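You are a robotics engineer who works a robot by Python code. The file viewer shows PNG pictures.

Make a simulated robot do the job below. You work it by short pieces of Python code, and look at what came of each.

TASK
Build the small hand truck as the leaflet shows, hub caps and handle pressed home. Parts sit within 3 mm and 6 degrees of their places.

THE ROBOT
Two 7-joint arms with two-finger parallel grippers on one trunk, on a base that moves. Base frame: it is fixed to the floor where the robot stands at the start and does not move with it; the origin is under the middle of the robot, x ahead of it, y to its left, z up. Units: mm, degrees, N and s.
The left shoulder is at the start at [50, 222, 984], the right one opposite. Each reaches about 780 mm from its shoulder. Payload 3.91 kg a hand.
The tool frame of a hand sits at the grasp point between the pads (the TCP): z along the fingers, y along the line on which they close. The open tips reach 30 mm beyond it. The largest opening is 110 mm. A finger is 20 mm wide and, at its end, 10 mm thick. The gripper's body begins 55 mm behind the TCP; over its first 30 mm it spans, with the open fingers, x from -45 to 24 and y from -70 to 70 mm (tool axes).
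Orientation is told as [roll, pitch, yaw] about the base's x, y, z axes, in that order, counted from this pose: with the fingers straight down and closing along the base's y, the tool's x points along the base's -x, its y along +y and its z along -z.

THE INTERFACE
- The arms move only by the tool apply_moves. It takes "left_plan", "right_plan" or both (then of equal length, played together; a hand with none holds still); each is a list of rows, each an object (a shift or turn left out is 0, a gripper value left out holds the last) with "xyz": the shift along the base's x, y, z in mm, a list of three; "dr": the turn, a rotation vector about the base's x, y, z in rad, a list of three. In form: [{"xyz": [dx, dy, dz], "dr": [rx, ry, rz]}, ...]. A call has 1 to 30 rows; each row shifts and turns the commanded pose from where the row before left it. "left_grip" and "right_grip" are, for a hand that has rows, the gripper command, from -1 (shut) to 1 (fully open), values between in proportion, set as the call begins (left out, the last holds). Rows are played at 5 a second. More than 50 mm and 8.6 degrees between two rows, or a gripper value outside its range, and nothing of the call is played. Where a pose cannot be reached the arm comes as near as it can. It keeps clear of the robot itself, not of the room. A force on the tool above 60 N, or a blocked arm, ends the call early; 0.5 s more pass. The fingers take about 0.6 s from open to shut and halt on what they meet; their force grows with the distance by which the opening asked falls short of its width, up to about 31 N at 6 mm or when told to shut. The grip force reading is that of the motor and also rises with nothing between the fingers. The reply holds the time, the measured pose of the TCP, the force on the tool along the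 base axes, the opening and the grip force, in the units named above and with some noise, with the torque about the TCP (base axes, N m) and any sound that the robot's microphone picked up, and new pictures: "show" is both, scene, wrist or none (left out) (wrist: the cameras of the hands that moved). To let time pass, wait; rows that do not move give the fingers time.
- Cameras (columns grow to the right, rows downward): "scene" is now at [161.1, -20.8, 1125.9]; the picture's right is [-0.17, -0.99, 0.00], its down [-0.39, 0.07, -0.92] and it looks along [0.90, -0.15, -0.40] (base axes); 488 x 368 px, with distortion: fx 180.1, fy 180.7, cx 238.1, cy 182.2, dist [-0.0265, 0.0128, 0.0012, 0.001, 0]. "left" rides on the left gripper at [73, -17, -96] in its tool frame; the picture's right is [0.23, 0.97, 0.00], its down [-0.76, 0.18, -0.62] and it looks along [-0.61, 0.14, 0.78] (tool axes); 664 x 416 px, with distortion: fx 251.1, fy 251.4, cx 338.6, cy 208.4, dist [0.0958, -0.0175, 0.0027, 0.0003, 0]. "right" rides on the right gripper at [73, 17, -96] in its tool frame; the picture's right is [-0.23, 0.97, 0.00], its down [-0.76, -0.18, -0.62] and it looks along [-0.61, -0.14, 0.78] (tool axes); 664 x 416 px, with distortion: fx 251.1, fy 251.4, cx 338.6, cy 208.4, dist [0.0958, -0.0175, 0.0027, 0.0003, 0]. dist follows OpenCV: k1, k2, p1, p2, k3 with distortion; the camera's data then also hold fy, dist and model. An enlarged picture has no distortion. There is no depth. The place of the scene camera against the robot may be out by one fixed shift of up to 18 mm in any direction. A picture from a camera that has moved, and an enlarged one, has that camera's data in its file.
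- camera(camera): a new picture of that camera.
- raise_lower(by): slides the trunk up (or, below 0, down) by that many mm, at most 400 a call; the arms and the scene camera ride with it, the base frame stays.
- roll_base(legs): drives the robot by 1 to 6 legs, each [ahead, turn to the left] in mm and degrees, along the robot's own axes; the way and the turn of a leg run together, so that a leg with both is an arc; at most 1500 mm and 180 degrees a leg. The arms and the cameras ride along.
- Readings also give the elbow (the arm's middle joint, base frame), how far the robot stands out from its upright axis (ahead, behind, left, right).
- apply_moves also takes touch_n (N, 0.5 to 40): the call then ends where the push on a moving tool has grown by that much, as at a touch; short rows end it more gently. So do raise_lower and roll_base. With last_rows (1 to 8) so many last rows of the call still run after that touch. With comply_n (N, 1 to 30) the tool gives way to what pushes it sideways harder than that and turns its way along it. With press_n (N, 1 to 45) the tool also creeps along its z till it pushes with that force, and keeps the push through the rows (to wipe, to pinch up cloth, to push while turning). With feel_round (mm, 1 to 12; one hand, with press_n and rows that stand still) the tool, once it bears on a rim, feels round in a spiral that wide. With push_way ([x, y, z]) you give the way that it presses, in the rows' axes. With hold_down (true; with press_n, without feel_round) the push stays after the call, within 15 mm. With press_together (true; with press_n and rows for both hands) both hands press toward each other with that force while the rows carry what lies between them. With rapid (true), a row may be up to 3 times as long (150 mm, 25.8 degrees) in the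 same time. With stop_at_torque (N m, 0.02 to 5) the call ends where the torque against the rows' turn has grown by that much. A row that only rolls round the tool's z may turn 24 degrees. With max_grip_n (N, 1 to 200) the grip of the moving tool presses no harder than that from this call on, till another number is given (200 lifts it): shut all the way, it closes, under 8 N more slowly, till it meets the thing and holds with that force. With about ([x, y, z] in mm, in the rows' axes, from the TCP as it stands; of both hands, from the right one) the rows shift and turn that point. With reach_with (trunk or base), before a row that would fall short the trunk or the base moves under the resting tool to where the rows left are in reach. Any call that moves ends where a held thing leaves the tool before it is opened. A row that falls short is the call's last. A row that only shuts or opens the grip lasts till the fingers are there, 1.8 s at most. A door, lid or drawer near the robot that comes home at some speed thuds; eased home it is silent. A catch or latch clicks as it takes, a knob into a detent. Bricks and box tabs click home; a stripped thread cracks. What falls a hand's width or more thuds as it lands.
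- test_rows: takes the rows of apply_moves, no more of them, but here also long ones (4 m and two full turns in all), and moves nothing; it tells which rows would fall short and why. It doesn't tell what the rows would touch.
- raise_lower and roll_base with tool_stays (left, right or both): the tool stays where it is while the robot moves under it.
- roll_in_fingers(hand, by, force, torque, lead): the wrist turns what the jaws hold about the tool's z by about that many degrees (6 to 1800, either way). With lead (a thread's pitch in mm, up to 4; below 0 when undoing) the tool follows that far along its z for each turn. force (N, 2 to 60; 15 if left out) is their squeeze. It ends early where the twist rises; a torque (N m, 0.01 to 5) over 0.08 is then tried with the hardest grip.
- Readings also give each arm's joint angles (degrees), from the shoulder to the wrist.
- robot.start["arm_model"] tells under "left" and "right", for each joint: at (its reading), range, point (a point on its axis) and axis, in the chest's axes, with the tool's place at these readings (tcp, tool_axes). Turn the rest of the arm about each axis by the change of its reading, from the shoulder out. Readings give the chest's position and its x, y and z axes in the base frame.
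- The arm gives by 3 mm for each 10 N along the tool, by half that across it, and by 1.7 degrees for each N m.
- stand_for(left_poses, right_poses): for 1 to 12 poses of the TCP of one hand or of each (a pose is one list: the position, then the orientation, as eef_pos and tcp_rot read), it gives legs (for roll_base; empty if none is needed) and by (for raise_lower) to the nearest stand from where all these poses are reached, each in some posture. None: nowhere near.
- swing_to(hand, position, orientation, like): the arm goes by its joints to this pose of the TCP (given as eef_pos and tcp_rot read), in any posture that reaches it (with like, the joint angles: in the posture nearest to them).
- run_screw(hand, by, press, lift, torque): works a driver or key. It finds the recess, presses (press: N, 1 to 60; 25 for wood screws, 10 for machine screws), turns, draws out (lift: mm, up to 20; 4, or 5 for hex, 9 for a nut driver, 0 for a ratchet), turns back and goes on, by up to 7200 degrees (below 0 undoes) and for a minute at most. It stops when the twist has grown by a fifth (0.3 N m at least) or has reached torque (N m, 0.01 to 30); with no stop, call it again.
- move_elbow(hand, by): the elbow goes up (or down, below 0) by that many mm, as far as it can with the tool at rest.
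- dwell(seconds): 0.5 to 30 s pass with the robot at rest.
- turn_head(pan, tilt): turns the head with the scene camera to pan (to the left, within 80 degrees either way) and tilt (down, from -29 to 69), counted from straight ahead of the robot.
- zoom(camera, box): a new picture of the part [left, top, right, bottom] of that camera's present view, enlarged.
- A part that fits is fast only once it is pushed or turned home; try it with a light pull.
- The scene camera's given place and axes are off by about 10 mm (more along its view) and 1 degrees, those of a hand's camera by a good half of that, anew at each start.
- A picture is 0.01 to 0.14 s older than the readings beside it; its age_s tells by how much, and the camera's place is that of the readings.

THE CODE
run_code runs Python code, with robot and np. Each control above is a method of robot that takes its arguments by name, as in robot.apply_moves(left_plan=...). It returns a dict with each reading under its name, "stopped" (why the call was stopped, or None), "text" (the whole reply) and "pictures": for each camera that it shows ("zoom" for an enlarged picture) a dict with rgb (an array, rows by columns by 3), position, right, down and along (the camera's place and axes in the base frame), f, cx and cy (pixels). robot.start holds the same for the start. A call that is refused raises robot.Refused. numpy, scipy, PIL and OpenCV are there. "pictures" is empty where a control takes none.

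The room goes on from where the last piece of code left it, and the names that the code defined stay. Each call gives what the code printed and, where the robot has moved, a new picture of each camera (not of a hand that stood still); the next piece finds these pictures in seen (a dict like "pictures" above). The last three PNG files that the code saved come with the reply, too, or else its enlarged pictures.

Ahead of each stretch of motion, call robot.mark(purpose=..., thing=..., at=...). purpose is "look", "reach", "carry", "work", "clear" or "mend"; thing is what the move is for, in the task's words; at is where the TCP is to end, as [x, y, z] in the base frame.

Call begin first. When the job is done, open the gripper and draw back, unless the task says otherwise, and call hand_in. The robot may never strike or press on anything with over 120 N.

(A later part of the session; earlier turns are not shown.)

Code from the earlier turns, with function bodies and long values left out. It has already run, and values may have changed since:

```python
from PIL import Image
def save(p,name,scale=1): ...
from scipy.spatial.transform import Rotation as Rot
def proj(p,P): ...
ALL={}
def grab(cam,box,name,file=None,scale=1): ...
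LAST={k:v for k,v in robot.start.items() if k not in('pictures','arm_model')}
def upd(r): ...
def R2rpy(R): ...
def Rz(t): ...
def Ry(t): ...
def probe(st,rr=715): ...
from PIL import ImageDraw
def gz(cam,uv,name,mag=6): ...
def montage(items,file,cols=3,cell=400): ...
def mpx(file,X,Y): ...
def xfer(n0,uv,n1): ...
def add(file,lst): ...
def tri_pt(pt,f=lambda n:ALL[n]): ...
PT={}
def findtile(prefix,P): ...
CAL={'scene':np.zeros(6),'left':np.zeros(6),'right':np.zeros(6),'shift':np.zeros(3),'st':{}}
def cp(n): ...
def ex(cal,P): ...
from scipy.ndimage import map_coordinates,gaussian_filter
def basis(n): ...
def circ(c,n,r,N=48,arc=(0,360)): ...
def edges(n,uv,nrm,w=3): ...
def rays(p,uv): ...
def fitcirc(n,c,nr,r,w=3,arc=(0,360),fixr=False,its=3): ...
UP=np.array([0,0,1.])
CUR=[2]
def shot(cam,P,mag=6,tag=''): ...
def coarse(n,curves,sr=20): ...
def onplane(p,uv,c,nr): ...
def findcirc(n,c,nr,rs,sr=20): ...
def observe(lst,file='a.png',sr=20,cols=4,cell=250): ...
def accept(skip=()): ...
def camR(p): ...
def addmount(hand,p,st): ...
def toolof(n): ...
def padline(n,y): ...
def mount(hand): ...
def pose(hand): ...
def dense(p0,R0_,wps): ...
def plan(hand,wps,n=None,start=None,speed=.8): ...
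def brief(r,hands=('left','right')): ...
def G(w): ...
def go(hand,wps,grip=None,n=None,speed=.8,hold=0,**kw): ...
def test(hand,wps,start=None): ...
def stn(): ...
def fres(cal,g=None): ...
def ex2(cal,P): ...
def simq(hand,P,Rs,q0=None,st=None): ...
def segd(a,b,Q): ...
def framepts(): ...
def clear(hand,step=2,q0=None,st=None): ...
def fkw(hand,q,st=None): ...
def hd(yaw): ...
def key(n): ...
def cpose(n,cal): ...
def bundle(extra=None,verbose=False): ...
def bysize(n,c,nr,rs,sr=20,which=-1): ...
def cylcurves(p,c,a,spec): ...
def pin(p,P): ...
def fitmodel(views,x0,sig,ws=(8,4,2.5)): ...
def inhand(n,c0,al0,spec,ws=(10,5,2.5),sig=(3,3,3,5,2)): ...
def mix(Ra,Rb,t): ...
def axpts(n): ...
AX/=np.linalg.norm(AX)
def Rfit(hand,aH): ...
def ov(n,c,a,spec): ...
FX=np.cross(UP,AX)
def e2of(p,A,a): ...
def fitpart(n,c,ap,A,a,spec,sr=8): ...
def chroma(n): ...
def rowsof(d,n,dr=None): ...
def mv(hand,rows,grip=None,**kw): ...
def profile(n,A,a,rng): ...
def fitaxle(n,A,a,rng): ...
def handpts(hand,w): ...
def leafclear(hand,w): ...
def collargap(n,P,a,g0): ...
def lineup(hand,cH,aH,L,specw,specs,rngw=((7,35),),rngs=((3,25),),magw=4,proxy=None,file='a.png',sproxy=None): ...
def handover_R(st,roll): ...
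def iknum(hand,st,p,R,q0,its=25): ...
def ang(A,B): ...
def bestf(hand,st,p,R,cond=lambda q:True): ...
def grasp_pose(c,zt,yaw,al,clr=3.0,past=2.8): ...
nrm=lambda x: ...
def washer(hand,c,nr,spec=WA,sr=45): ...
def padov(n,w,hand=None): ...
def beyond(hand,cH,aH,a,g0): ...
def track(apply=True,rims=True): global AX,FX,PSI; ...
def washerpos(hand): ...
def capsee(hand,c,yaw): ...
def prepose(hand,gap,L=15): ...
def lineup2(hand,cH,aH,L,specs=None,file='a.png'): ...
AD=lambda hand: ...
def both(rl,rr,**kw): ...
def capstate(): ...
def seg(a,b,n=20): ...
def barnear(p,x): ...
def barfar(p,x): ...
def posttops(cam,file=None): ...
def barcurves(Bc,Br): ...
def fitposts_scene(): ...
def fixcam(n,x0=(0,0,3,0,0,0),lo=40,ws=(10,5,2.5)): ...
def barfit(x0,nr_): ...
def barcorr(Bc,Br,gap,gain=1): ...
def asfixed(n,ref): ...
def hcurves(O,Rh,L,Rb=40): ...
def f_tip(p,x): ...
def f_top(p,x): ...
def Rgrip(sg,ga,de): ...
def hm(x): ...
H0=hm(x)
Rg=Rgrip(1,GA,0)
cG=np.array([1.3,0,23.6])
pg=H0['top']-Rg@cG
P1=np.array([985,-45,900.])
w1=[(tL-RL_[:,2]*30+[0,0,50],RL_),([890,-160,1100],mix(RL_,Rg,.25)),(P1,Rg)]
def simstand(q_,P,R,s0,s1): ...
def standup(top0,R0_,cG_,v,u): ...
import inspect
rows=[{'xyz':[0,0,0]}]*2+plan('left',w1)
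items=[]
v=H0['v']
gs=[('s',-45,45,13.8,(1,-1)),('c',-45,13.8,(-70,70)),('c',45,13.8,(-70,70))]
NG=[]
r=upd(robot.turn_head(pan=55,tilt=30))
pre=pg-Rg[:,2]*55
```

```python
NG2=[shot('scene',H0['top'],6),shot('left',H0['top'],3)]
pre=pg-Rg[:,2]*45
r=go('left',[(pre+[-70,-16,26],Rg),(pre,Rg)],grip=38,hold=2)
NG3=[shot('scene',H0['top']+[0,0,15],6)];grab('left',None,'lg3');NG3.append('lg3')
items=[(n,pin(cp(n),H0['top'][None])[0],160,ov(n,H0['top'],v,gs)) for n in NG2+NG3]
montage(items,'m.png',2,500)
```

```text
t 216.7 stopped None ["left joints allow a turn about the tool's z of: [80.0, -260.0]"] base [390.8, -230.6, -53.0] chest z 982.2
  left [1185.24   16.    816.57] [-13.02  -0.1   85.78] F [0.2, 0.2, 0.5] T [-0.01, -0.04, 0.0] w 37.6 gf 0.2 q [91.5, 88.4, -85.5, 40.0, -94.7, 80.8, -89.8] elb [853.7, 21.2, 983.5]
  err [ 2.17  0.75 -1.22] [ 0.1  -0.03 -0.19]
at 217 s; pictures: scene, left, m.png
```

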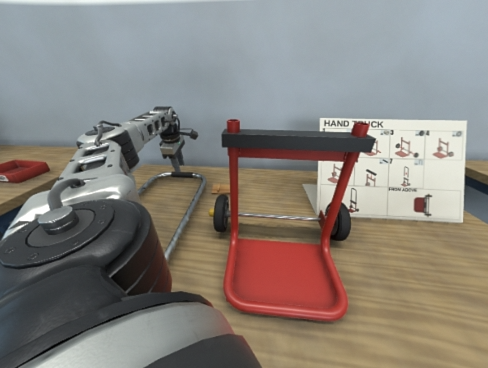

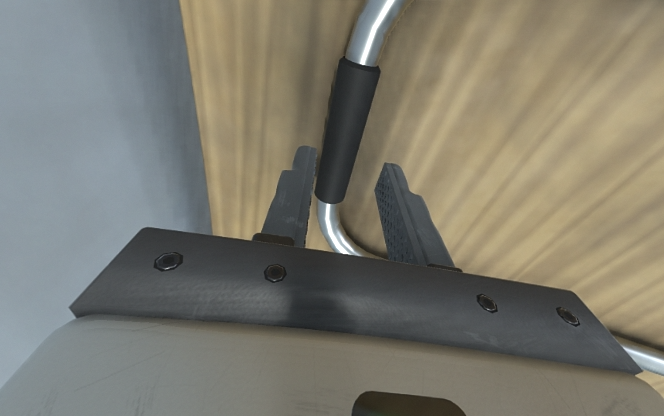

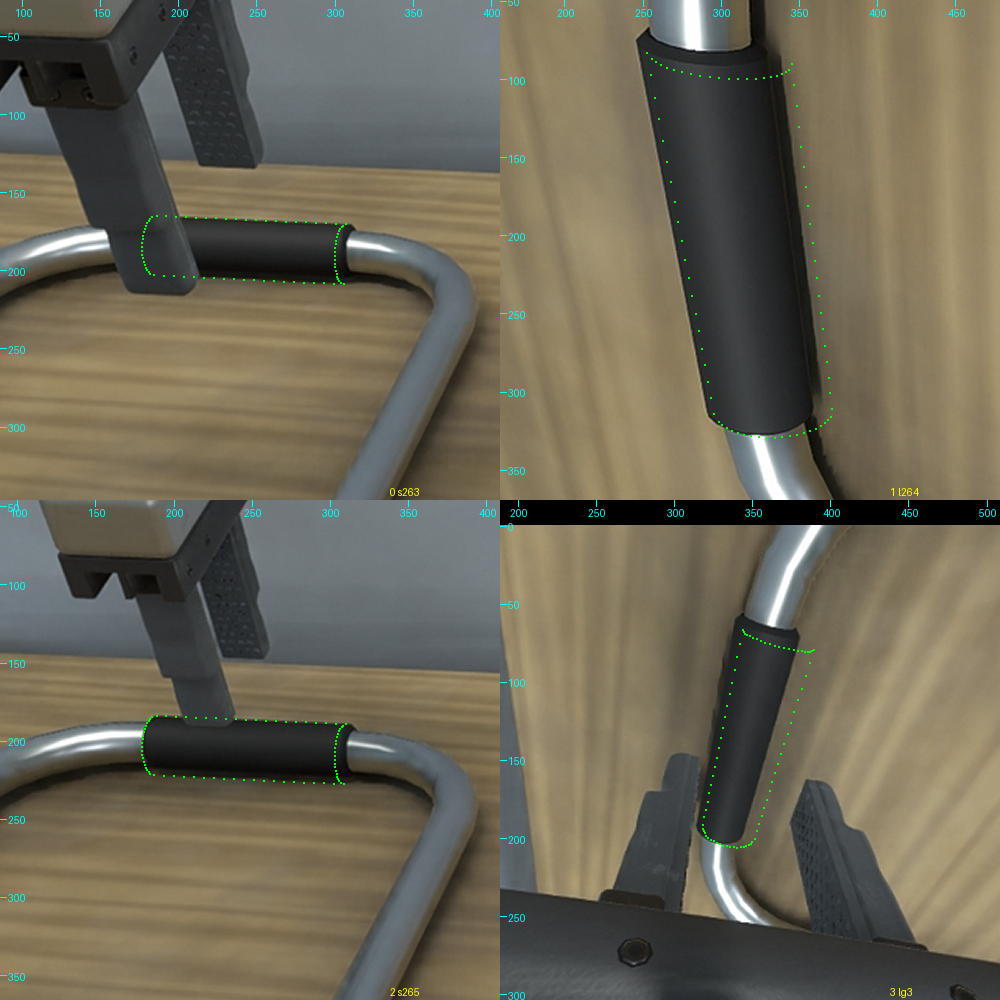

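```python
n4=shot('left',H0['top'],2.2);u=H0['u'];uh=u*[1,1,0]
def gfn(p,x,both=True):
    c=H0['top']+uh*x[0]+v*x[1]+UP*x[2];vv=Rz(x[5])@v
    sp=[('s',-x[4],x[4] if both else 15,x[3],(1,-1)),('c',-x[4],x[3],(-70,70))]+([('c',x[4],x[3],(-70,70))] if both else [])
    return cylcurves(p,c,vv,sp)
for views in ([n4],[NG2[1]],[NG[1]],[NG3[0]],[n4,NG3[0]],[n4,NG2[1],NG3[0]]):
    x,e=fitmodel([(n,gfn) for n in views],[5,-1.5,0,13.5,46.5,0],[5,5,2,1,3,.5],ws=(10,5,2.5));print(views,x,round(e,2))
montage(fitmodel.items,'m.png',3,400)
print(toolof(n4)[0],toolof('lg3')[0],CAL['left'])
```

```text
['l266'] [ 5.62 -1.53  0.04 13.38 47.04  0.1 ] 0.15
['l264'] [ 2.55 -2.36 -0.25 13.63 47.66  0.01] 0.15
['l262'] [ 2.65 -1.64 -0.18 13.63 47.62  0.13] 0.18
['s265'] [ 1.84 -2.02 -0.77 13.79 47.86  0.06] 0.22
['l266', 's265'] [ 6.01 -0.19 -3.11 13.66 47.97  0.09] 0.35
['l266', 'l264', 's265'] [ 6.13  0.24 -4.37 13.77 48.32  0.06] 0.52
[1185.24   16.    816.57] [1185.24   16.    816.57] [ 0.2   0.14  0.58 -5.36  1.43 -2.08]
at 217 s; pictures: m.png
```

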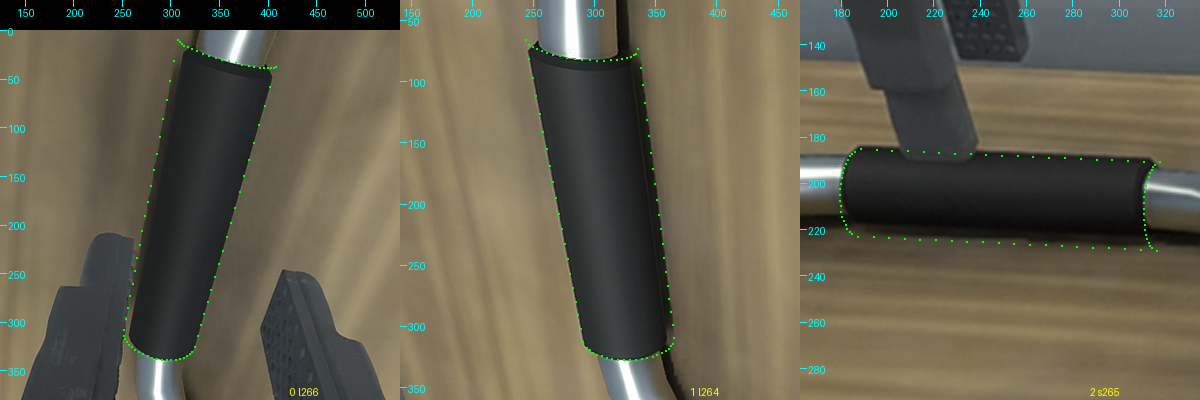

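```python
top1=H0['top']+uh*5.0+v*-1.3;pg1=top1-Rg@cG
robot.mark(purpose='reach',thing='handle',at=[float(x) for x in pg1])
r=go('left',[(pg1-Rg[:,2]*25,Rg),(pg1,Rg)],n=6,touch_n=3,hold=1)
n5=shot('left',top1,1.8);n6=shot('scene',top1+[0,0,10],6)
x,e=fitmodel([(n5,lambda p,x:gfn(p,x,False))],[5,-1.5,0,13.55,47.5,0],[5,5,4,.01,.01,.5],ws=(10,5,2.5));print(x,e)
t,R=toolof(n5);print('grip in tool',(H0['top']+uh*x[0]+v*x[1]+UP*x[2]-t)@R)
montage(fitmodel.items+[(n6,pin(cp(n6),top1[None])[0],80)],'m.png',2,500)
```

```text
t 219.4 stopped stopped in row 7 (left hand): the force on the tool changed by as much as was asked; the commanded pose now lies on the row's line, as far along as the tool got ["left joints allow a turn about the tool's z of: [80.0, -260.0]", "stopped in row 7 (left hand): the force on the tool changed by as much as was asked; the commanded pose now lies on the row's line, as far along as the tool got"] base [390.9, -230.6, -53.0] chest z 982.1
  left [1196.7    12.51  774.94] [-13.2   -0.06  86.28] F [1.1, -0.1, 0.1] T [-0.02, 0.0, -0.01] w 37.6 gf 0.1 q [83.3, 83.6, -88.8, 31.6, -85.2, 73.4, -93.0] elb [864.7, -0.8, 977.8]
  err [-1.36 -0.39  1.  ] [ 0.05 -0.2   0.31]
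[ 5.48 -1.24 -0.07 13.55 47.5   0.16] 0.1051421659070492
grip in tool [ 0.82 -1.43 25.05]
at 219 s; pictures: scene, left, m.png
```

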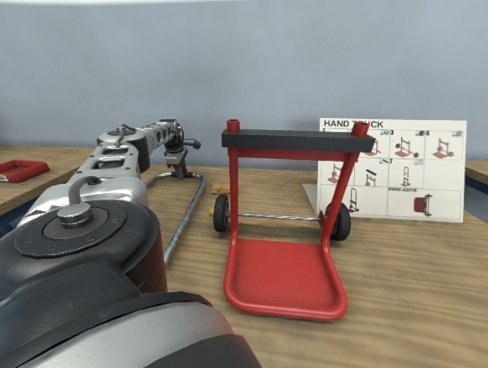

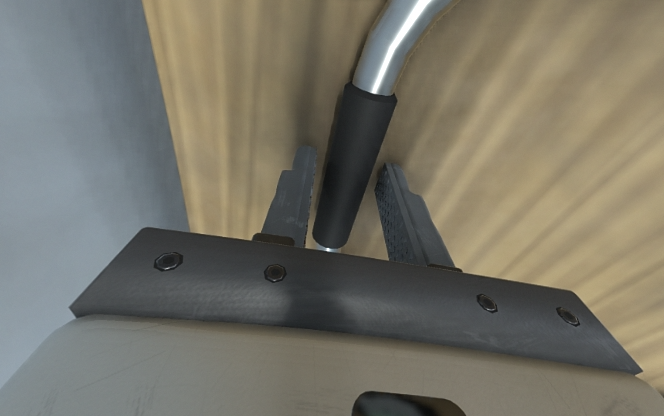

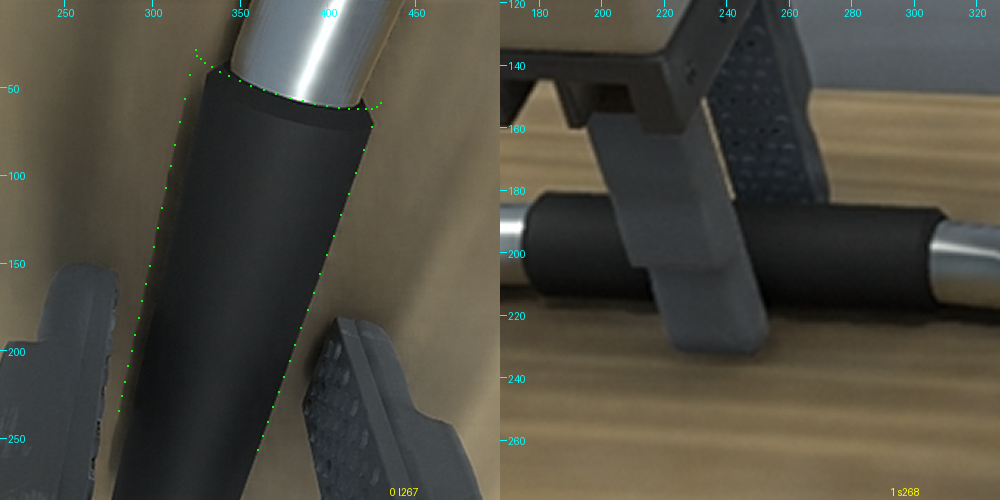

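```python
a=ALL[n5]['rgb'].astype(float);b=(255*(a/110).clip(0,1)**.7).astype(np.uint8)
ALL['e5']=dict(ALL[n5]);ALL['e5']['rgb']=b;ALL['e5'].pop('g',None)
# colour-ratio picture: grip is neutral/blue, shadowed wood is brown
rat=gaussian_filter(a[...,0]+5,1)/gaussian_filter(a[...,2]+5,1);c=np.repeat((np.clip((rat-.8)/.9,0,1)*255).astype(np.uint8)[...,None],3,2)
ALL['c5']=dict(ALL['e5']);ALL['c5']['rgb']=c
x,e=fitmodel([('c5',lambda p,x:cylcurves(p,H0['top']+uh*x[0],Rz(x[2])@v,[('s',-42,15,x[1],(1,-1))]))],[4,12.3,0],[5,2,.5],ws=(8,4,2.5));print(x,e)
t,R=toolof(n5);print('grip in tool',(H0['top']+uh*x[0]-v*1.3-t)@R)
it=fitmodel.items[0]
montage([('e5',(350,150),140,it[3]),('c5',(350,150),140,it[3])],'m.png',2,500)
```

```text
[ 4.51 12.29  0.12] 0.10477457797296906
grip in tool [ 0.88 -0.5  24.76]
at 219 s; pictures: m.png
```

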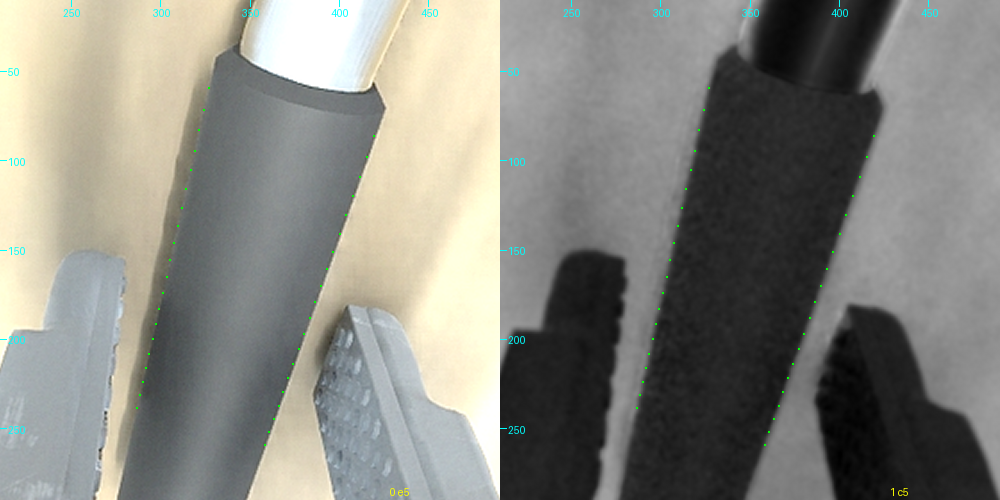

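```python
r=mv('left',[{'xyz':[0,0,0]},{'xyz':[.3,0,-.6]},{'xyz':[.3,0,-.7]}],grip=28,max_grip_n=200)
r=mv('left',[{'xyz':[0,0,0]}]*3,grip=0,max_grip_n=200)
n7=shot('left',top1,1.8);save(ALL[n7],'g.png',1.4)
t,R=toolof(n7);cG2=np.array([1,0,23.6]);top2=t+R@cG2;print(top2,top2-H0['top'])
HL=438.
w2=standup(top2,R,cG2,v,u);test('left',w2);clear('left',2)
for w_ in w2: print(w_[0],R2rpy(w_[1]))
```

```text
t 220.5 stopped None ["left joints allow a turn about the tool's z of: [80.0, -260.0]"] base [390.9, -230.6, -53.0] chest z 982.2
  left [1196.28   12.62  773.91] [-13.04  -0.06  86.32] F [0.4, -0.7, 0.4] T [-0.04, 0.02, -0.01] w 28.5 gf 0.0 q [83.0, 83.6, -88.8, 31.6, -84.9, 73.2, -93.0] elb [864.7, -0.8, 977.8]
t 221.5 stopped None ["left joints allow a turn about the tool's z of: [80.0, -260.0]"] base [390.9, -230.6, -53.0] chest z 982.2
  left [1196.23   12.62  774.12] [-13.06  -0.06  86.31] F [1.1, -0.2, 1.4] T [0.0, 0.0, -0.06] w 24.2 gf 31.3 q [83.0, 83.6, -88.8, 31.6, -85.0, 73.2, -93.0] elb [864.7, -0.8, 977.8]
[1201.49   11.3   751.13] [ 3.12 -1.57  0.18]
17 every row is in reach
0 [1196.   13.  774.] [ 83.  84. -89.  33. -85.  73. -93.] elb [865.   1. 976.] up/fore/wr 196 228 385 hand 302 e 0.0
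2 [1189.   13.  829.] [ 90.  95. -84.  52. -96.  75. -84.] elb [837.  47. 984.] up/fore/wr 226 270 363 hand 285 e 0.0
4 [1171.   14.  900.] [  95.  103.  -76.   68. -105.   77.  -77.] elb [805.  81. 983.] up/fore/wr 245 289 333 hand 258 e 0.0
6 [1147.   16.  969.] [  98.  109.  -68.   81. -110.   80.  -74.] elb [781. 101. 978.] up/fore/wr 255 291 312 hand 230 e 0.0
8 [1122.   18. 1037.] [ 101.  113.  -60.   90. -114.   81.  -72.] elb [765. 112. 974.] up/fore/wr 260 291 303 hand 209 e 0.0
10 [1091.   20. 1102.] [ 104.  115.  -53.   98. -117.   80.  -70.] elb [754. 119. 967.] up/fore/wr 263 295 302 hand 201 e 0.0
12 [1057.   22. 1157.] [ 107.  117.  -48.  105. -119.   77.  -69.] elb [744. 124. 959.] up/fore/wr 264 300 304 hand 199 e 0.0
14 [1013.   26. 1195.] [ 112.  121.  -46.  113. -121.   72.  -68.] elb [727. 131. 942.] up/fore/wr 266 305 304 hand 198 e 0.0
16 [ 966.   29. 1224.] [ 117.  124.  -44.  120. -122.   68.  -67.] elb [716. 133. 924.] up/fore/wr 267 312 308 hand 201 e 0.0
17 [ 956.   30. 1230.] [ 118.  125.  -43.  121. -122.   68.  -67.] elb [714. 133. 921.] up/fore/wr 267 314 309 hand 203 e 0.0
[1184.93   13.41  848.83] [-23.06   0.    86.31]
[1152.22   15.72  954.39] [-38.06   0.09  86.3 ]
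[1105.35   19.02 1074.01] [-58.06   0.2   86.25]
[1051.93   22.78 1162.39] [-78.06   0.28  86.16]
[ 997.2    26.64 1205.52] [-93.06   0.32  86.09]
[ 956.29   29.52 1229.6 ] [-102.46    0.33   86.03]
at 222 s; pictures: scene, left, g.png
```

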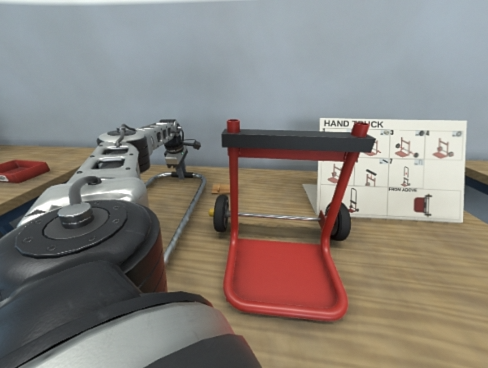

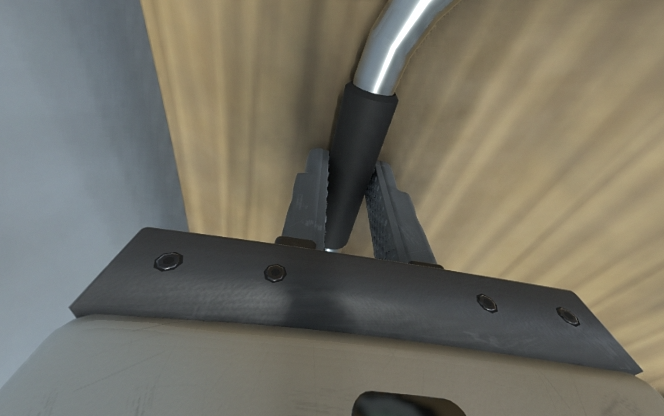

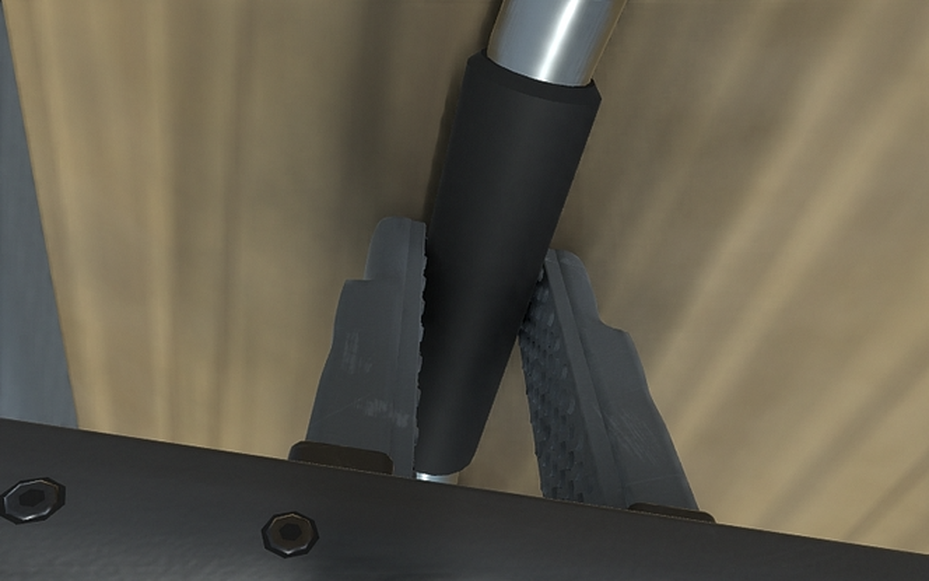

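```python
robot.mark(purpose='carry',thing='handle',at=[float(x) for x in w2[-1][0]])
rows2=plan('left',w2,speed=.6);print(len(rows2))
r=mv('left',rows2[:4])
p,R=pose('left');n8=shot('left',p+R@cG2,1.8);n9=shot('scene',p+R@cG2,5)
montage([(n7,(350,180),180),(n8,(350,180),180),(n9,(244,184),150)],'m.png',3,400)
```

```text
22
t 222.8 stopped None ["left joints allow a turn about the tool's z of: [90.0, -250.0]"] base [390.9, -230.6, -53.0] chest z 982.1
  left [1180.72   14.92  868.28] [-25.83  -0.31  86.45] F [-0.2, -0.7, -3.9] T [0.25, 0.1, -0.04] w 24.2 gf 30.8 q [90.3, 99.9, -77.4, 61.7, -101.3, 75.8, -79.4] elb [817.2, 71.2, 986.4]
at 223 s; pictures: scene, left, m.png
```

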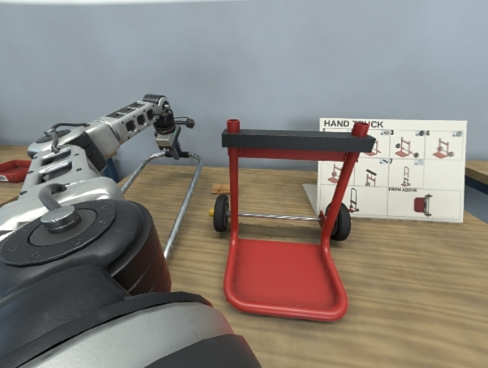

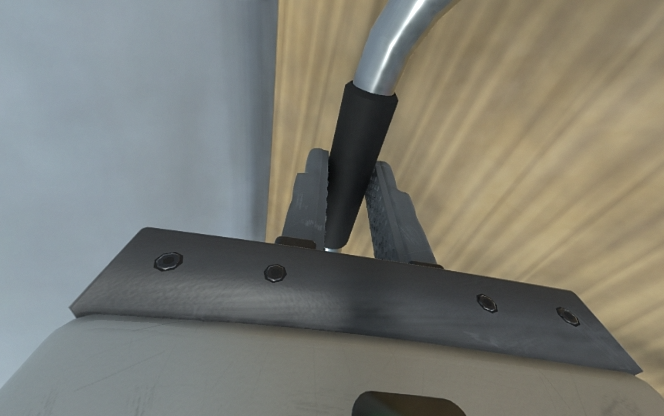

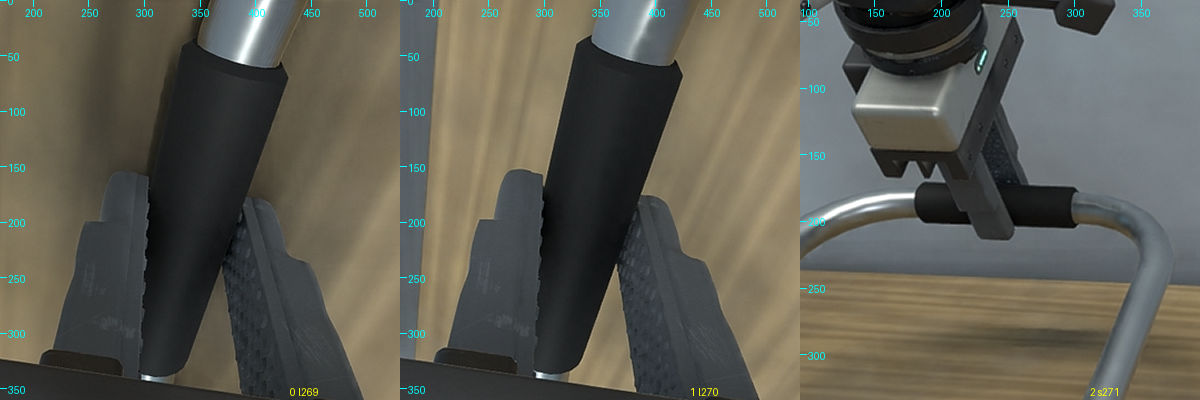

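```python
r=mv('left',rows2[4:]+[{'xyz':[0,0,0]}]*2)
p,R=pose('left');n10=shot('left',p+R@cG2,1.8);n11=shot('scene',p+R@cG2,4)
montage([(n8,(350,180),180),(n10,(350,180),180)]+([(n11,(244,184),180)] if n11 else []),'m.png',3,400)
grab('right',None,'rr1','ri.png')
```

```text
t 226.9 stopped None ["left joints allow a turn about the tool's z of: [120.0, -250.0]"] base [390.9, -230.6, -53.0] chest z 981.8
  left [ 958.39   29.12 1229.71] [-102.5     0.53   86.15] F [0.4, -0.8, -4.7] T [0.0, 0.09, 0.02] w 24.2 gf 31.2 q [115.9, 125.5, -42.8, 121.2, -122.8, 66.4, -65.3] elb [709.7, 134.4, 926.0]
at 227 s; pictures: scene, left, m.png, ri.png
```

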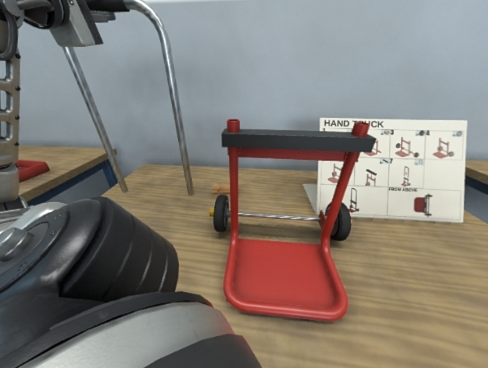

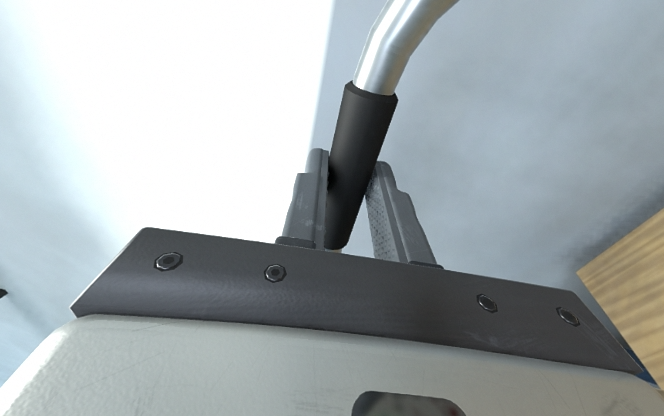

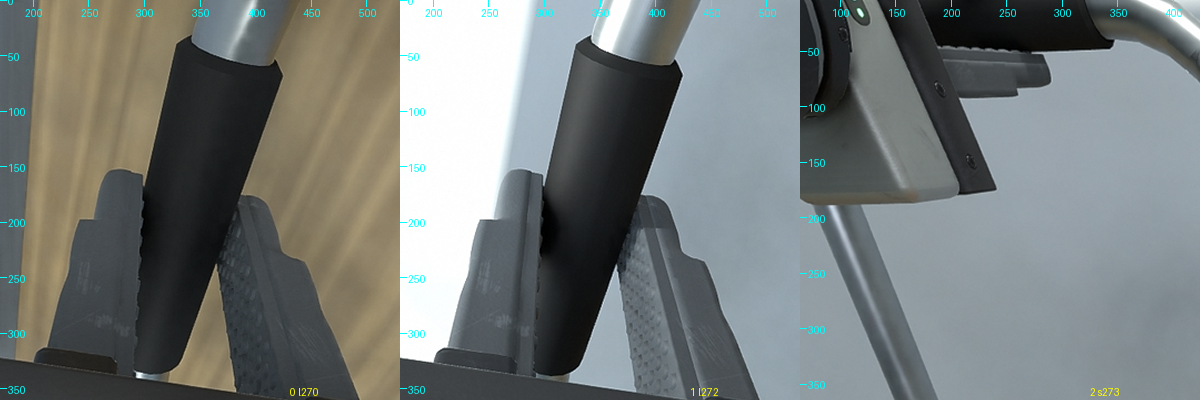

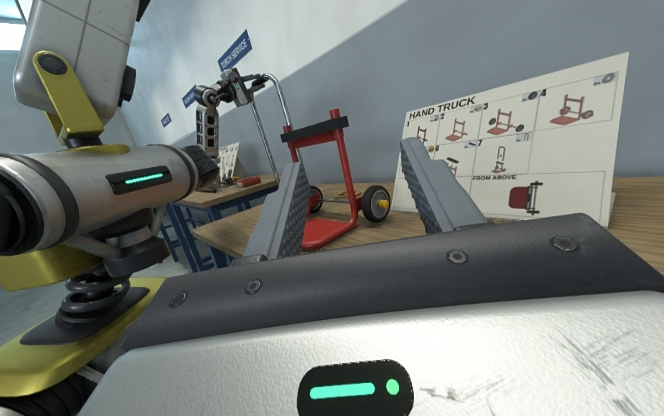

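```python
Rgr=toolof(n7)[1];RH=Rgr.T@np.stack([np.cross(v,u),v,u],1)
def hpose(p,R,x=np.zeros(6)):
    "returns grip centre, handle axes [fwd,left,up]; x: shift of tips' middle (world), rot (deg, world) about it"
    c=p+R@cG2;A=R@RH;m=c-A[:,2]*HL+x[:3];A=Rot.from_rotvec(np.radians(x[3:6])).as_matrix()@A
    return m,A
def tips(m,A): return m+A[:,1]*110,m-A[:,1]*110
TS=[('s',4,60,9.4,(1,-1)),('c',0,7.45,(-60,60)),('c',2,9.4,(-70,70))]
p,R=pose('left');m,A=hpose(p,R);print(m,A.round(3))
items=[];NS=[]
for T in tips(m,A):
    for cam in('scene',):
        n=shot(cam,T+[0,0,20],6);NS.append(n);items.append((n,pin(cp(n),(T+[0,0,20])[None])[0],80,ov(n,T,A[:,2],TS)))
        n=shot(cam,T+A[:,2]*300,6);NS.append(n);items.append((n,pin(cp(n),(T+A[:,2]*300)[None])[0],120,ov(n,T,A[:,2],[('s',270,330,9.4,(1,-1))])))
T=tips(m,A)[0];n=shot('right',T+A[:,2]*200,4);items.append((n,pin(cp(n),(T+A[:,2]*200)[None])[0],200,np.vstack([ov(n,T_,A[:,2],[('s',0,390,9.4,(1,-1))]) for T_ in tips(m,A)])))
montage(items,'m.png',3,380)
# stands
q0=LAST['left_joint angles'];s0=stn()
Rf=np.stack([FX,-AX,UP],1)@RH.T;PM=(PT['postL']+PT['postR'])/2;pi_=PM+[0,0,HL+15]-Rf@cG2;print(pi_,R2rpy(Rf))
for hdg,back in((-53,0),(-40,0),(-30,0),(-20,0),(-5,0),(-30,55),(-20,55),(-5,55)):
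  for dz in(0,120,200):
    s1=(s0[0]-back*np.cos(np.radians(hdg)),s0[1]-back*np.sin(np.radians(hdg)),hdg,s0[3]);q1=simstand(q0,p,R,s0,s1);s2=s1[:3]+(s1[3]+dz,)
    plan('left',[(pi_+[70,250,20],Rf),(pi_+[3,40,18],Rf),(pi_,Rf)],start=(p+[0,0,dz],R));o=simq('left',plan.P,plan.R,q1,s2)
    print(hdg,back,dz,q1.round(),o[-1][0].round(),'elb',o[-1][1][1].round(),'wr',o[-1][1][2].round(),'e',round(max(k[2] for k in o),1))
```

```text
[981.36  25.16 796.83] [[ 1.    0.07 -0.  ]
 [-0.07  1.    0.  ]
 [ 0.   -0.    1.  ]]
[ 822.48 -333.03 1490.4 ] [-102.48    0.33   85.76]
-53 0 0 [ 116.  126.  -43.  121. -123.   66.  -65.] [ -14.  147.   80.   71. -139.  100.  -43.] elb [ 757. -103. 1234.] wr [ 689. -281. 1451.] e 74.1
-53 0 120 [ 116.  126.  -43.  121. -123.   66.  -65.] [   1.  147.   55.  103. -123.  101.  -16.] elb [ 722.  -53. 1361.] wr [ 643. -315. 1451.] e 9.6
-53 0 200 [ 116.  126.  -43.  121. -123.   66.  -65.] [   5.  147.   47.  120. -120.  102.   -0.] elb [ 714.  -39. 1440.] wr [ 639. -318. 1450.] e 3.4
-40 0 0 [ 113.  112.  -53.  123. -131.   62.  -52.] [ 144.   12.  -63.   62. -164.  100.  -54.] elb [ 732. -163. 1225.] wr [ 637. -319. 1449.] e 0.1
-40 0 120 [ 113.  112.  -53.  123. -131.   62.  -52.] [ 132.   25.  -66.   96. -163.  115.  -42.] elb [ 798. -136. 1295.] wr [ 637. -319. 1449.] e 4.2
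-40 0 200 [ 113.  112.  -53.  123. -131.   62.  -52.] [ 144.   33.  -90.  113. -145.  115.  -15.] elb [ 785.  -78. 1393.] wr [ 637. -319. 1449.] e 15.6
-30 0 0 [ 109.  100.  -58.  121. -137.   59.  -44.] [ 143.    4.  -62.   54. -161.   93.  -50.] elb [ 697. -146. 1227.] wr [ 637. -319. 1449.] e 0.0
-30 0 120 [ 109.  100.  -58.  121. -137.   59.  -44.] [ 131.   17.  -65.   90. -161.  110.  -37.] elb [ 768. -111. 1298.] wr [ 637. -319. 1449.] e 0.0
-30 0 200 [ 109.  100.  -58.  121. -137.   59.  -44.] [ 127.   22.  -72.  107. -160.  115.  -25.] elb [ 789.  -92. 1356.] wr [ 637. -319. 1449.] e 3.7
-20 0 0 [ 106.   85.  -61.  117. -143.   57.  -37.] [ 147.   -4.  -66.   44. -151.   84.  -46.] elb [ 650. -129. 1233.] wr [ 637. -319. 1449.] e 0.0
-20 0 120 [ 106.   85.  -61.  117. -143.   57.  -37.] [ 133.    9.  -69.   84. -155.  101.  -30.] elb [ 725.  -82. 1311.] wr [ 637. -319. 1449.] e 0.0
-20 0 200 [ 106.   85.  -61.  117. -143.   57.  -37.] [ 126.   13.  -72.  100. -159.  109.  -21.] elb [ 755.  -72. 1359.] wr [ 637. -319. 1449.] e 0.0
-5 0 0 [ 104.   63.  -64.  108. -150.   53.  -32.] [ 153.  -23.  -67.   16. -138.   66.  -48.] elb [ 565. -153. 1225.] wr [ 637. -319. 1449.] e 0.0
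-5 0 120 [ 104.   63.  -64.  108. -150.   53.  -32.] [ 136.   -3.  -70.   73. -150.   89.  -24.] elb [ 661.  -62. 1320.] wr [ 637. -319. 1449.] e 0.0
-5 0 200 [ 104.   63.  -64.  108. -150.   53.  -32.] [ 127.    1.  -73.   90. -156.   97.  -16.] elb [ 695.  -49. 1367.] wr [ 637. -319. 1449.] e 0.0
-30 55 0 [ 107.   91.  -61.  114. -145.   58.  -40.] [ 142.   -1.  -65.   40. -161.   82.  -49.] elb [ 642. -141. 1222.] wr [ 637. -319. 1449.] e 0.0
-30 55 120 [ 107.   91.  -61.  114. -145.   58.  -40.] [ 128.   15.  -68.   82. -164.  101.  -35.] elb [ 725.  -96. 1289.] wr [ 637. -319. 1449.] e 0.0
-30 55 200 [ 107.   91.  -61.  114. -145.   58.  -40.] [ 123.   21.  -74.   98. -164.  108.  -25.] elb [ 749.  -76. 1341.] wr [ 637. -319. 1449.] e 0.3
-20 55 0 [ 105.   77.  -64.  108. -149.   54.  -36.] [ 146.  -12.  -68.   24. -151.   70.  -48.] elb [ 584. -147. 1224.] wr [ 637. -319. 1449.] e 0.0
-20 55 120 [ 105.   77.  -64.  108. -149.   54.  -36.] [ 130.    8.  -71.   75. -158.   92.  -30.] elb [ 682.  -77. 1299.] wr [ 637. -319. 1449.] e 0.0
-20 55 200 [ 105.   77.  -64.  108. -149.   54.  -36.] [ 122.   12.  -74.   92. -163.  100.  -22.] elb [ 713.  -62. 1342.] wr [ 637. -319. 1449.] e 0.0
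-5 55 0 [ 103.   56.  -67.   96. -153.   47.  -33.] [ 150.  -12. -100.   35. -123.   57.  -27.] elb [ 529. -154. 1212.] wr [ 657. -269. 1444.] e 82.8
-5 55 120 [ 103.   56.  -67.   96. -153.   47.  -33.] [ 133.   -5.  -72.   63. -153.   80.  -26.] elb [ 617.  -69. 1306.] wr [ 637. -319. 1449.] e 0.0
-5 55 200 [ 103.   56.  -67.   96. -153.   47.  -33.] [ 123.   -0.  -74.   81. -161.   88.  -18.] elb [ 652.  -49. 1349.] wr [ 637. -319. 1449.] e 0.0
at 227 s; pictures: m.png
```

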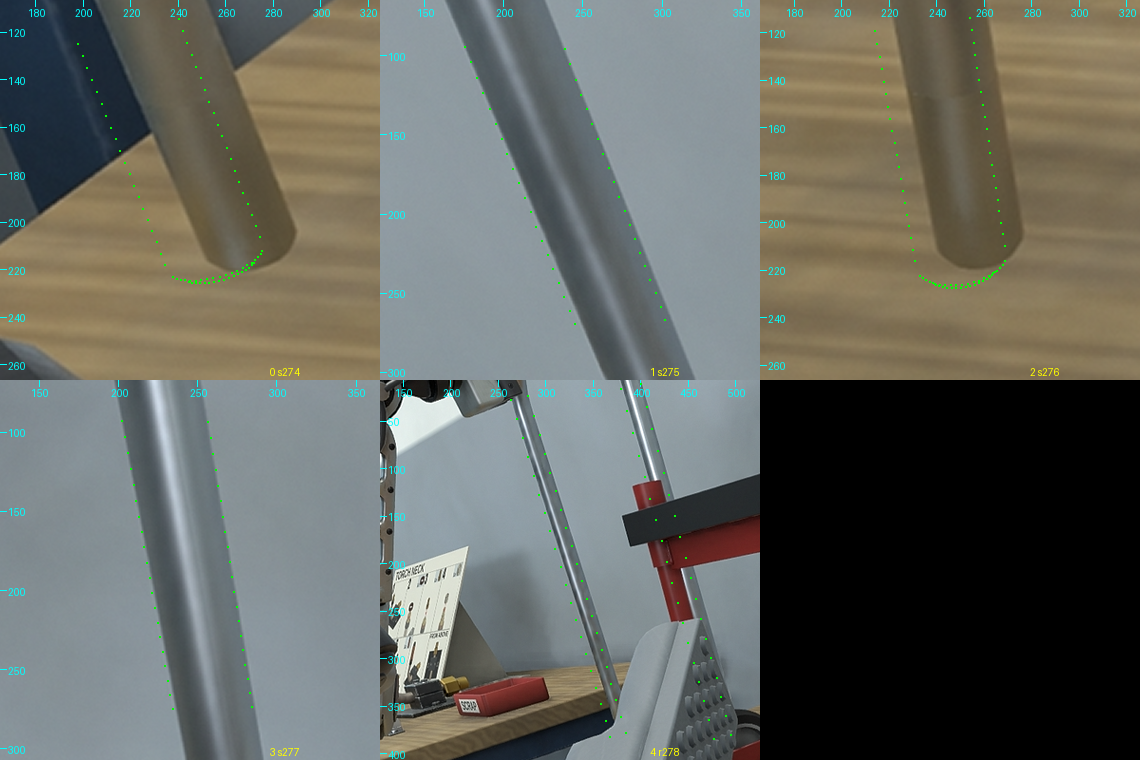

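```python
HP0=(p,R)
def hfn(k,spec,pR):
    def fn(pc,x):
        c=pR[0]+pR[1]@cG2+x[:3];A=Rot.from_rotvec(np.radians(x[3:6])).as_matrix()@pR[1]@RH;T=tips(c-A[:,2]*HL,A)[k]
        return cylcurves(pc,T,A[:,2],spec)
    return fn
US=[('s',270,330,9.4,(1,-1))];TS2=[('s',4,60,9.4,(1,-1)),('c',2,9.4,(-60,60))]
x,e=fitmodel([(NS[0],hfn(0,TS2,HP0)),(NS[1],hfn(0,US,HP0)),(NS[2],hfn(1,TS2,HP0)),(NS[3],hfn(1,US,HP0))],[0,0,-2,0,-1.4,0],[3,3,3,.5,2,.5],ws=(8,4,2.5));print(x,e);XH0=x
montage(fitmodel.items,'m.png',4,280)
robot.mark(purpose='carry',thing='handle',at=[float(x) for x in pi_])
r=upd(robot.roll_base(legs=[[0,48]],tool_stays='left'));CUR[0]+=1
brief(r)
r=upd(robot.turn_head(pan=-6,tilt=34))
```

```text
[-0.64  1.8  -4.67 -0.3  -1.68  0.38] 0.10511380134493828
t 234.5 stopped None [] base [389.8, -232.0, -4.5] chest z 983.8
  left [ 955.44   36.21 1230.24] [-102.49    0.41   87.05] F [-1.0, -0.4, -5.7] T [0.03, 0.14, -0.03] w 24.2 gf 30.7 q [103.3, 63.1, -64.4, 108.3, -150.7, 53.3, -31.5] elb [624.9, 231.4, 1027.0]
  right [ 860.84 -563.76  956.06] [179.94  67.95  86.21] F [-0.1, 0.3, -0.9] T [-0.03, 0.0, 0.02] w 56.1 gf 0.0 q [47.3, 50.0, -31.7, 63.4, -11.2, 90.2, -82.6] elb [568.9, -690.6, 862.9]
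at 236 s; pictures: scene, right, left, m.png
```

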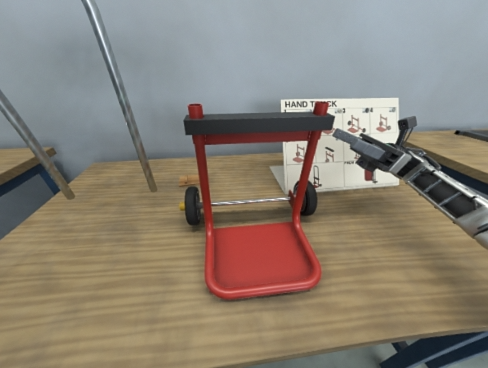

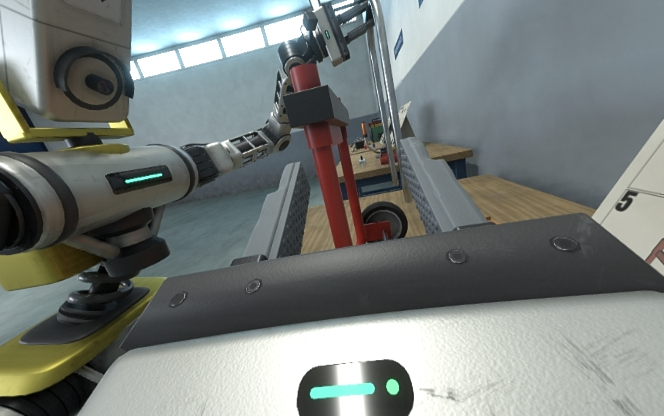

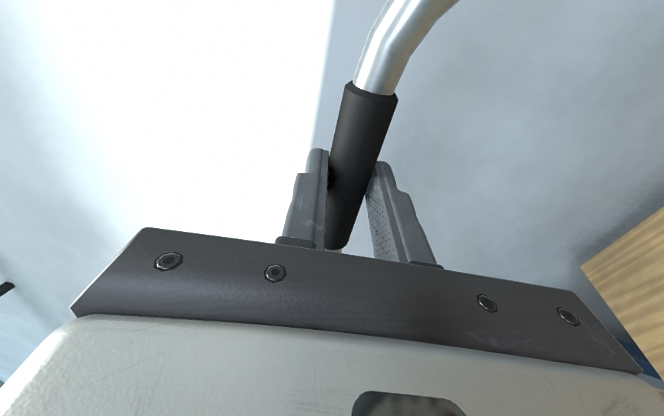

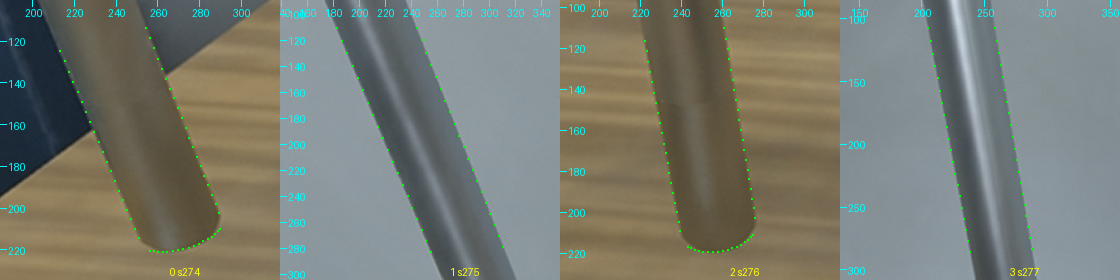

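```python
grab('right',None,'rb');pc=cp('rb');c=np.array(LAST['chest position']);im=Image.fromarray(ALL['rb']['rgb']).resize((1328,832),Image.BICUBIC);d=ImageDraw.Draw(im)
for xx in(400,450,500,550,600):
    for zz in(500,600,700,740,800,900,1000,1100,1200):
        uv=proj(pc,np.array([xx,c[1],zz],float))[0]*2;d.ellipse([uv[0]-2,uv[1]-2,uv[0]+2,uv[1]+2],fill='red');d.text((uv[0]+3,uv[1]),f'{xx},{zz}',fill='cyan')
im.crop((0,0,800,832)).save('g.png')
HP1=pose('left');m,A=hpose(*HP1);A=Ry(-1.7)@A;m=HP1[0]+HP1[1]@cG2-A[:,2]*(HL+4);V=[]
for k,T in enumerate(tips(m,A)):
    n=shot('scene',T+[0,0,20],6);V.append((n,hfn(k,TS2,HP1)))
    n=shot('scene',T+A[:,2]*(200+100*k),6);V.append((n,hfn(k,[('s',170+100*k,230+100*k,9.4,(1,-1))],HP1)))
x,e=fitmodel(V,XH0,[3,3,3,.5,2,.5],ws=(12,6,2.5));print(x,e);XH1=x;items=fitmodel.items
n=shot('right',m+A[:,2]*200,2.2);pc=cp(n);items.append((n,pin(pc,(m+A[:,2]*200)[None])[0],210,pin(pc,np.vstack(sum([hfn(k,[('s',0,390,9.4,(1,-1))],HP1)(pc,x)+cylcurves(pc,PT[kk],-UP,[('s',0,20,11.7,(1,-1)),('s',70,200,9.4,(1,-1))]) for k,kk in enumerate(('postL','postR'))],[])))))
montage(items,'m.png',3,420)
```

```text
[-1.4   1.22 -5.16 -0.37 -1.73  0.32] 0.10798714275045944
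at 236 s; pictures: g.png, m.png
```

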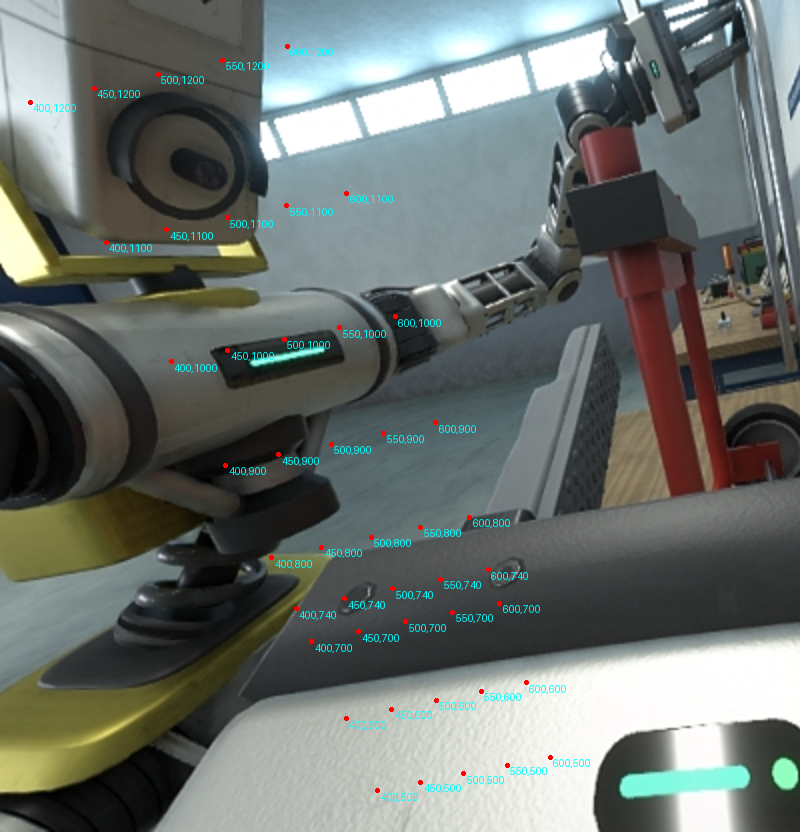

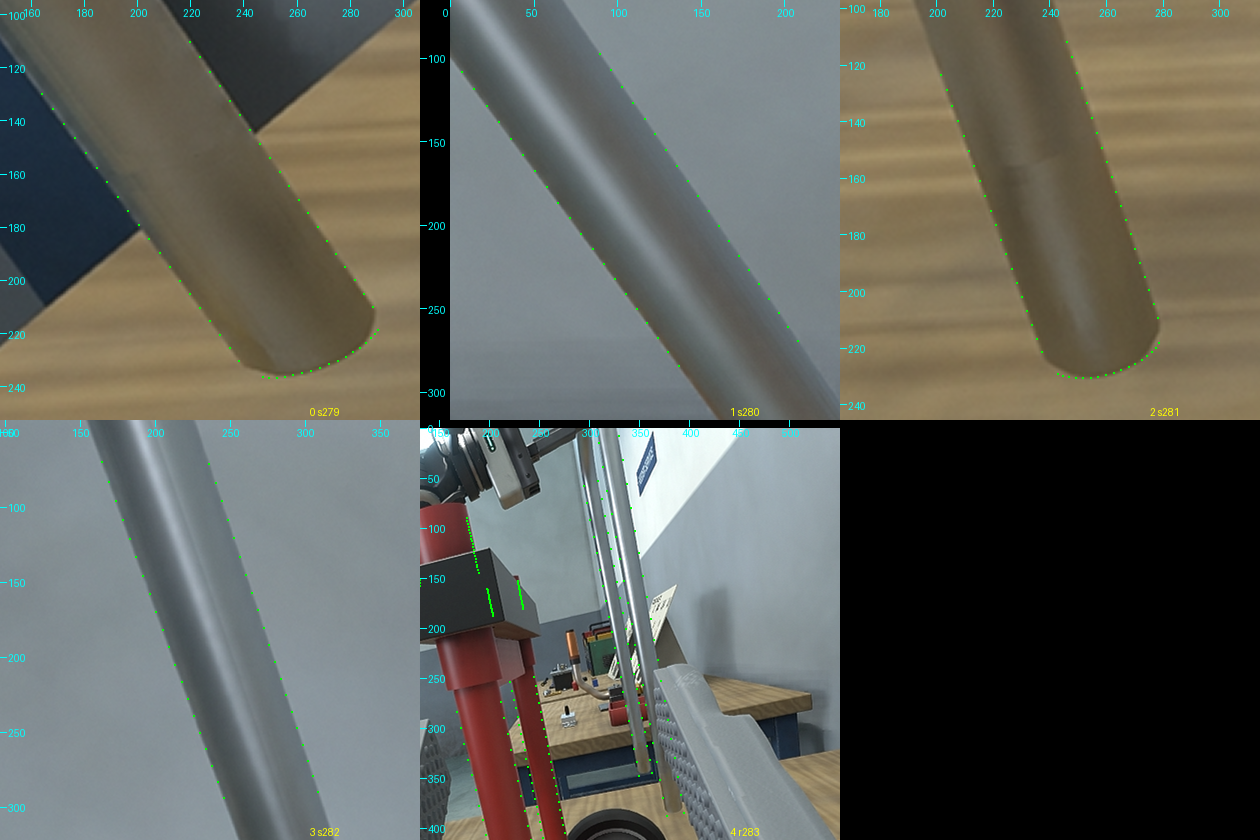

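```python
xm=(XH0+XH1)/2;R=HP1[1];RH=R.T@Rot.from_rotvec(np.radians(xm[3:])).as_matrix()@R@RH;HL=440.;cG2=cG2+R.T@(xm[:3]+[0,0,2])
r=upd(robot.raise_lower(by=100));CUR[0]+=1;brief(r)
Rf=np.stack([FX,-AX,UP],1)@RH.T;pi_=PM+[0,0,HL+12]-Rf@cG2;print(pi_,R2rpy(Rf))
w3=[(pi_+[85,290,12],Rf),(pi_+[35,170,24],Rf),(pi_+[3,35,16],Rf),(pi_,Rf)]
test('left',w3)
for p_,R_ in zip(plan.P,plan.R): print(p_.round(),tips(*hpose(p_,R_))[1].round())
print(simq('left',plan.P,plan.R)[-1])
test('left',w3+[(pi_-[0,0,70],Rf)])
```

```text
t 238.0 stopped None [] base [389.8, -232.0, -4.5] chest z 1085.0
  left [ 955.15   35.3  1328.41] [-102.4     0.39   87.04] F [0.5, 0.3, -5.4] T [-0.01, 0.14, 0.04] w 24.2 gf 30.9 q [103.3, 63.1, -64.5, 108.2, -150.7, 53.2, -31.5] elb [622.6, 231.3, 1129.7]
  right [ 861.3  -562.28 1055.68] [-179.9    67.81   86.41] F [0.2, 0.3, 1.1] T [-0.03, 0.01, -0.01] w 56.1 gf 0.1 q [47.2, 49.9, -31.7, 63.4, -11.3, 90.2, -82.6] elb [566.7, -686.0, 961.7]
[ 823.42 -334.42 1492.97] [-100.76    0.1    85.42]
16 every row is in reach
[ 955.   35. 1328.] [984. -78. 891.]
[ 953.   34. 1346.] [981. -79. 909.]
[ 948.   28. 1381.] [975. -85. 943.]
[ 943.   20. 1415.] [967. -93. 977.]
[ 935.    7. 1447.] [ 957. -105. 1009.]
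[ 926.  -10. 1477.] [ 945. -121. 1039.]
[ 914.  -33. 1500.] [ 930. -144. 1062.]
[ 899.  -64. 1509.] [ 913. -175. 1071.]
[ 884.  -96. 1513.] [ 898. -207. 1075.]
[ 871. -128. 1516.] [ 885. -239. 1077.]
[ 859. -162. 1517.] [ 873. -273. 1078.]
[ 849. -196. 1517.] [ 863. -307. 1078.]
[ 840. -230. 1515.] [ 854. -341. 1077.]
[ 832. -264. 1513.] [ 846. -375. 1074.]
[ 826. -299. 1509.] [ 840. -410. 1071.]
[ 824. -324. 1499.] [ 838. -435. 1061.]
[ 823. -334. 1493.] [ 837. -445. 1055.]
(array([ 139.01,   -4.79,  -70.15,   65.38, -145.79,   85.41,  -27.06]), array([[ 460.18,  -11.91, 1085.  ],
       [ 644.59,  -70.09, 1312.13],
       [ 637.36, -319.4 , 1457.49]]), np.float64(1.2789769243681803e-13))
17 every row is in reach
at 238 s; pictures: scene, right, left
```

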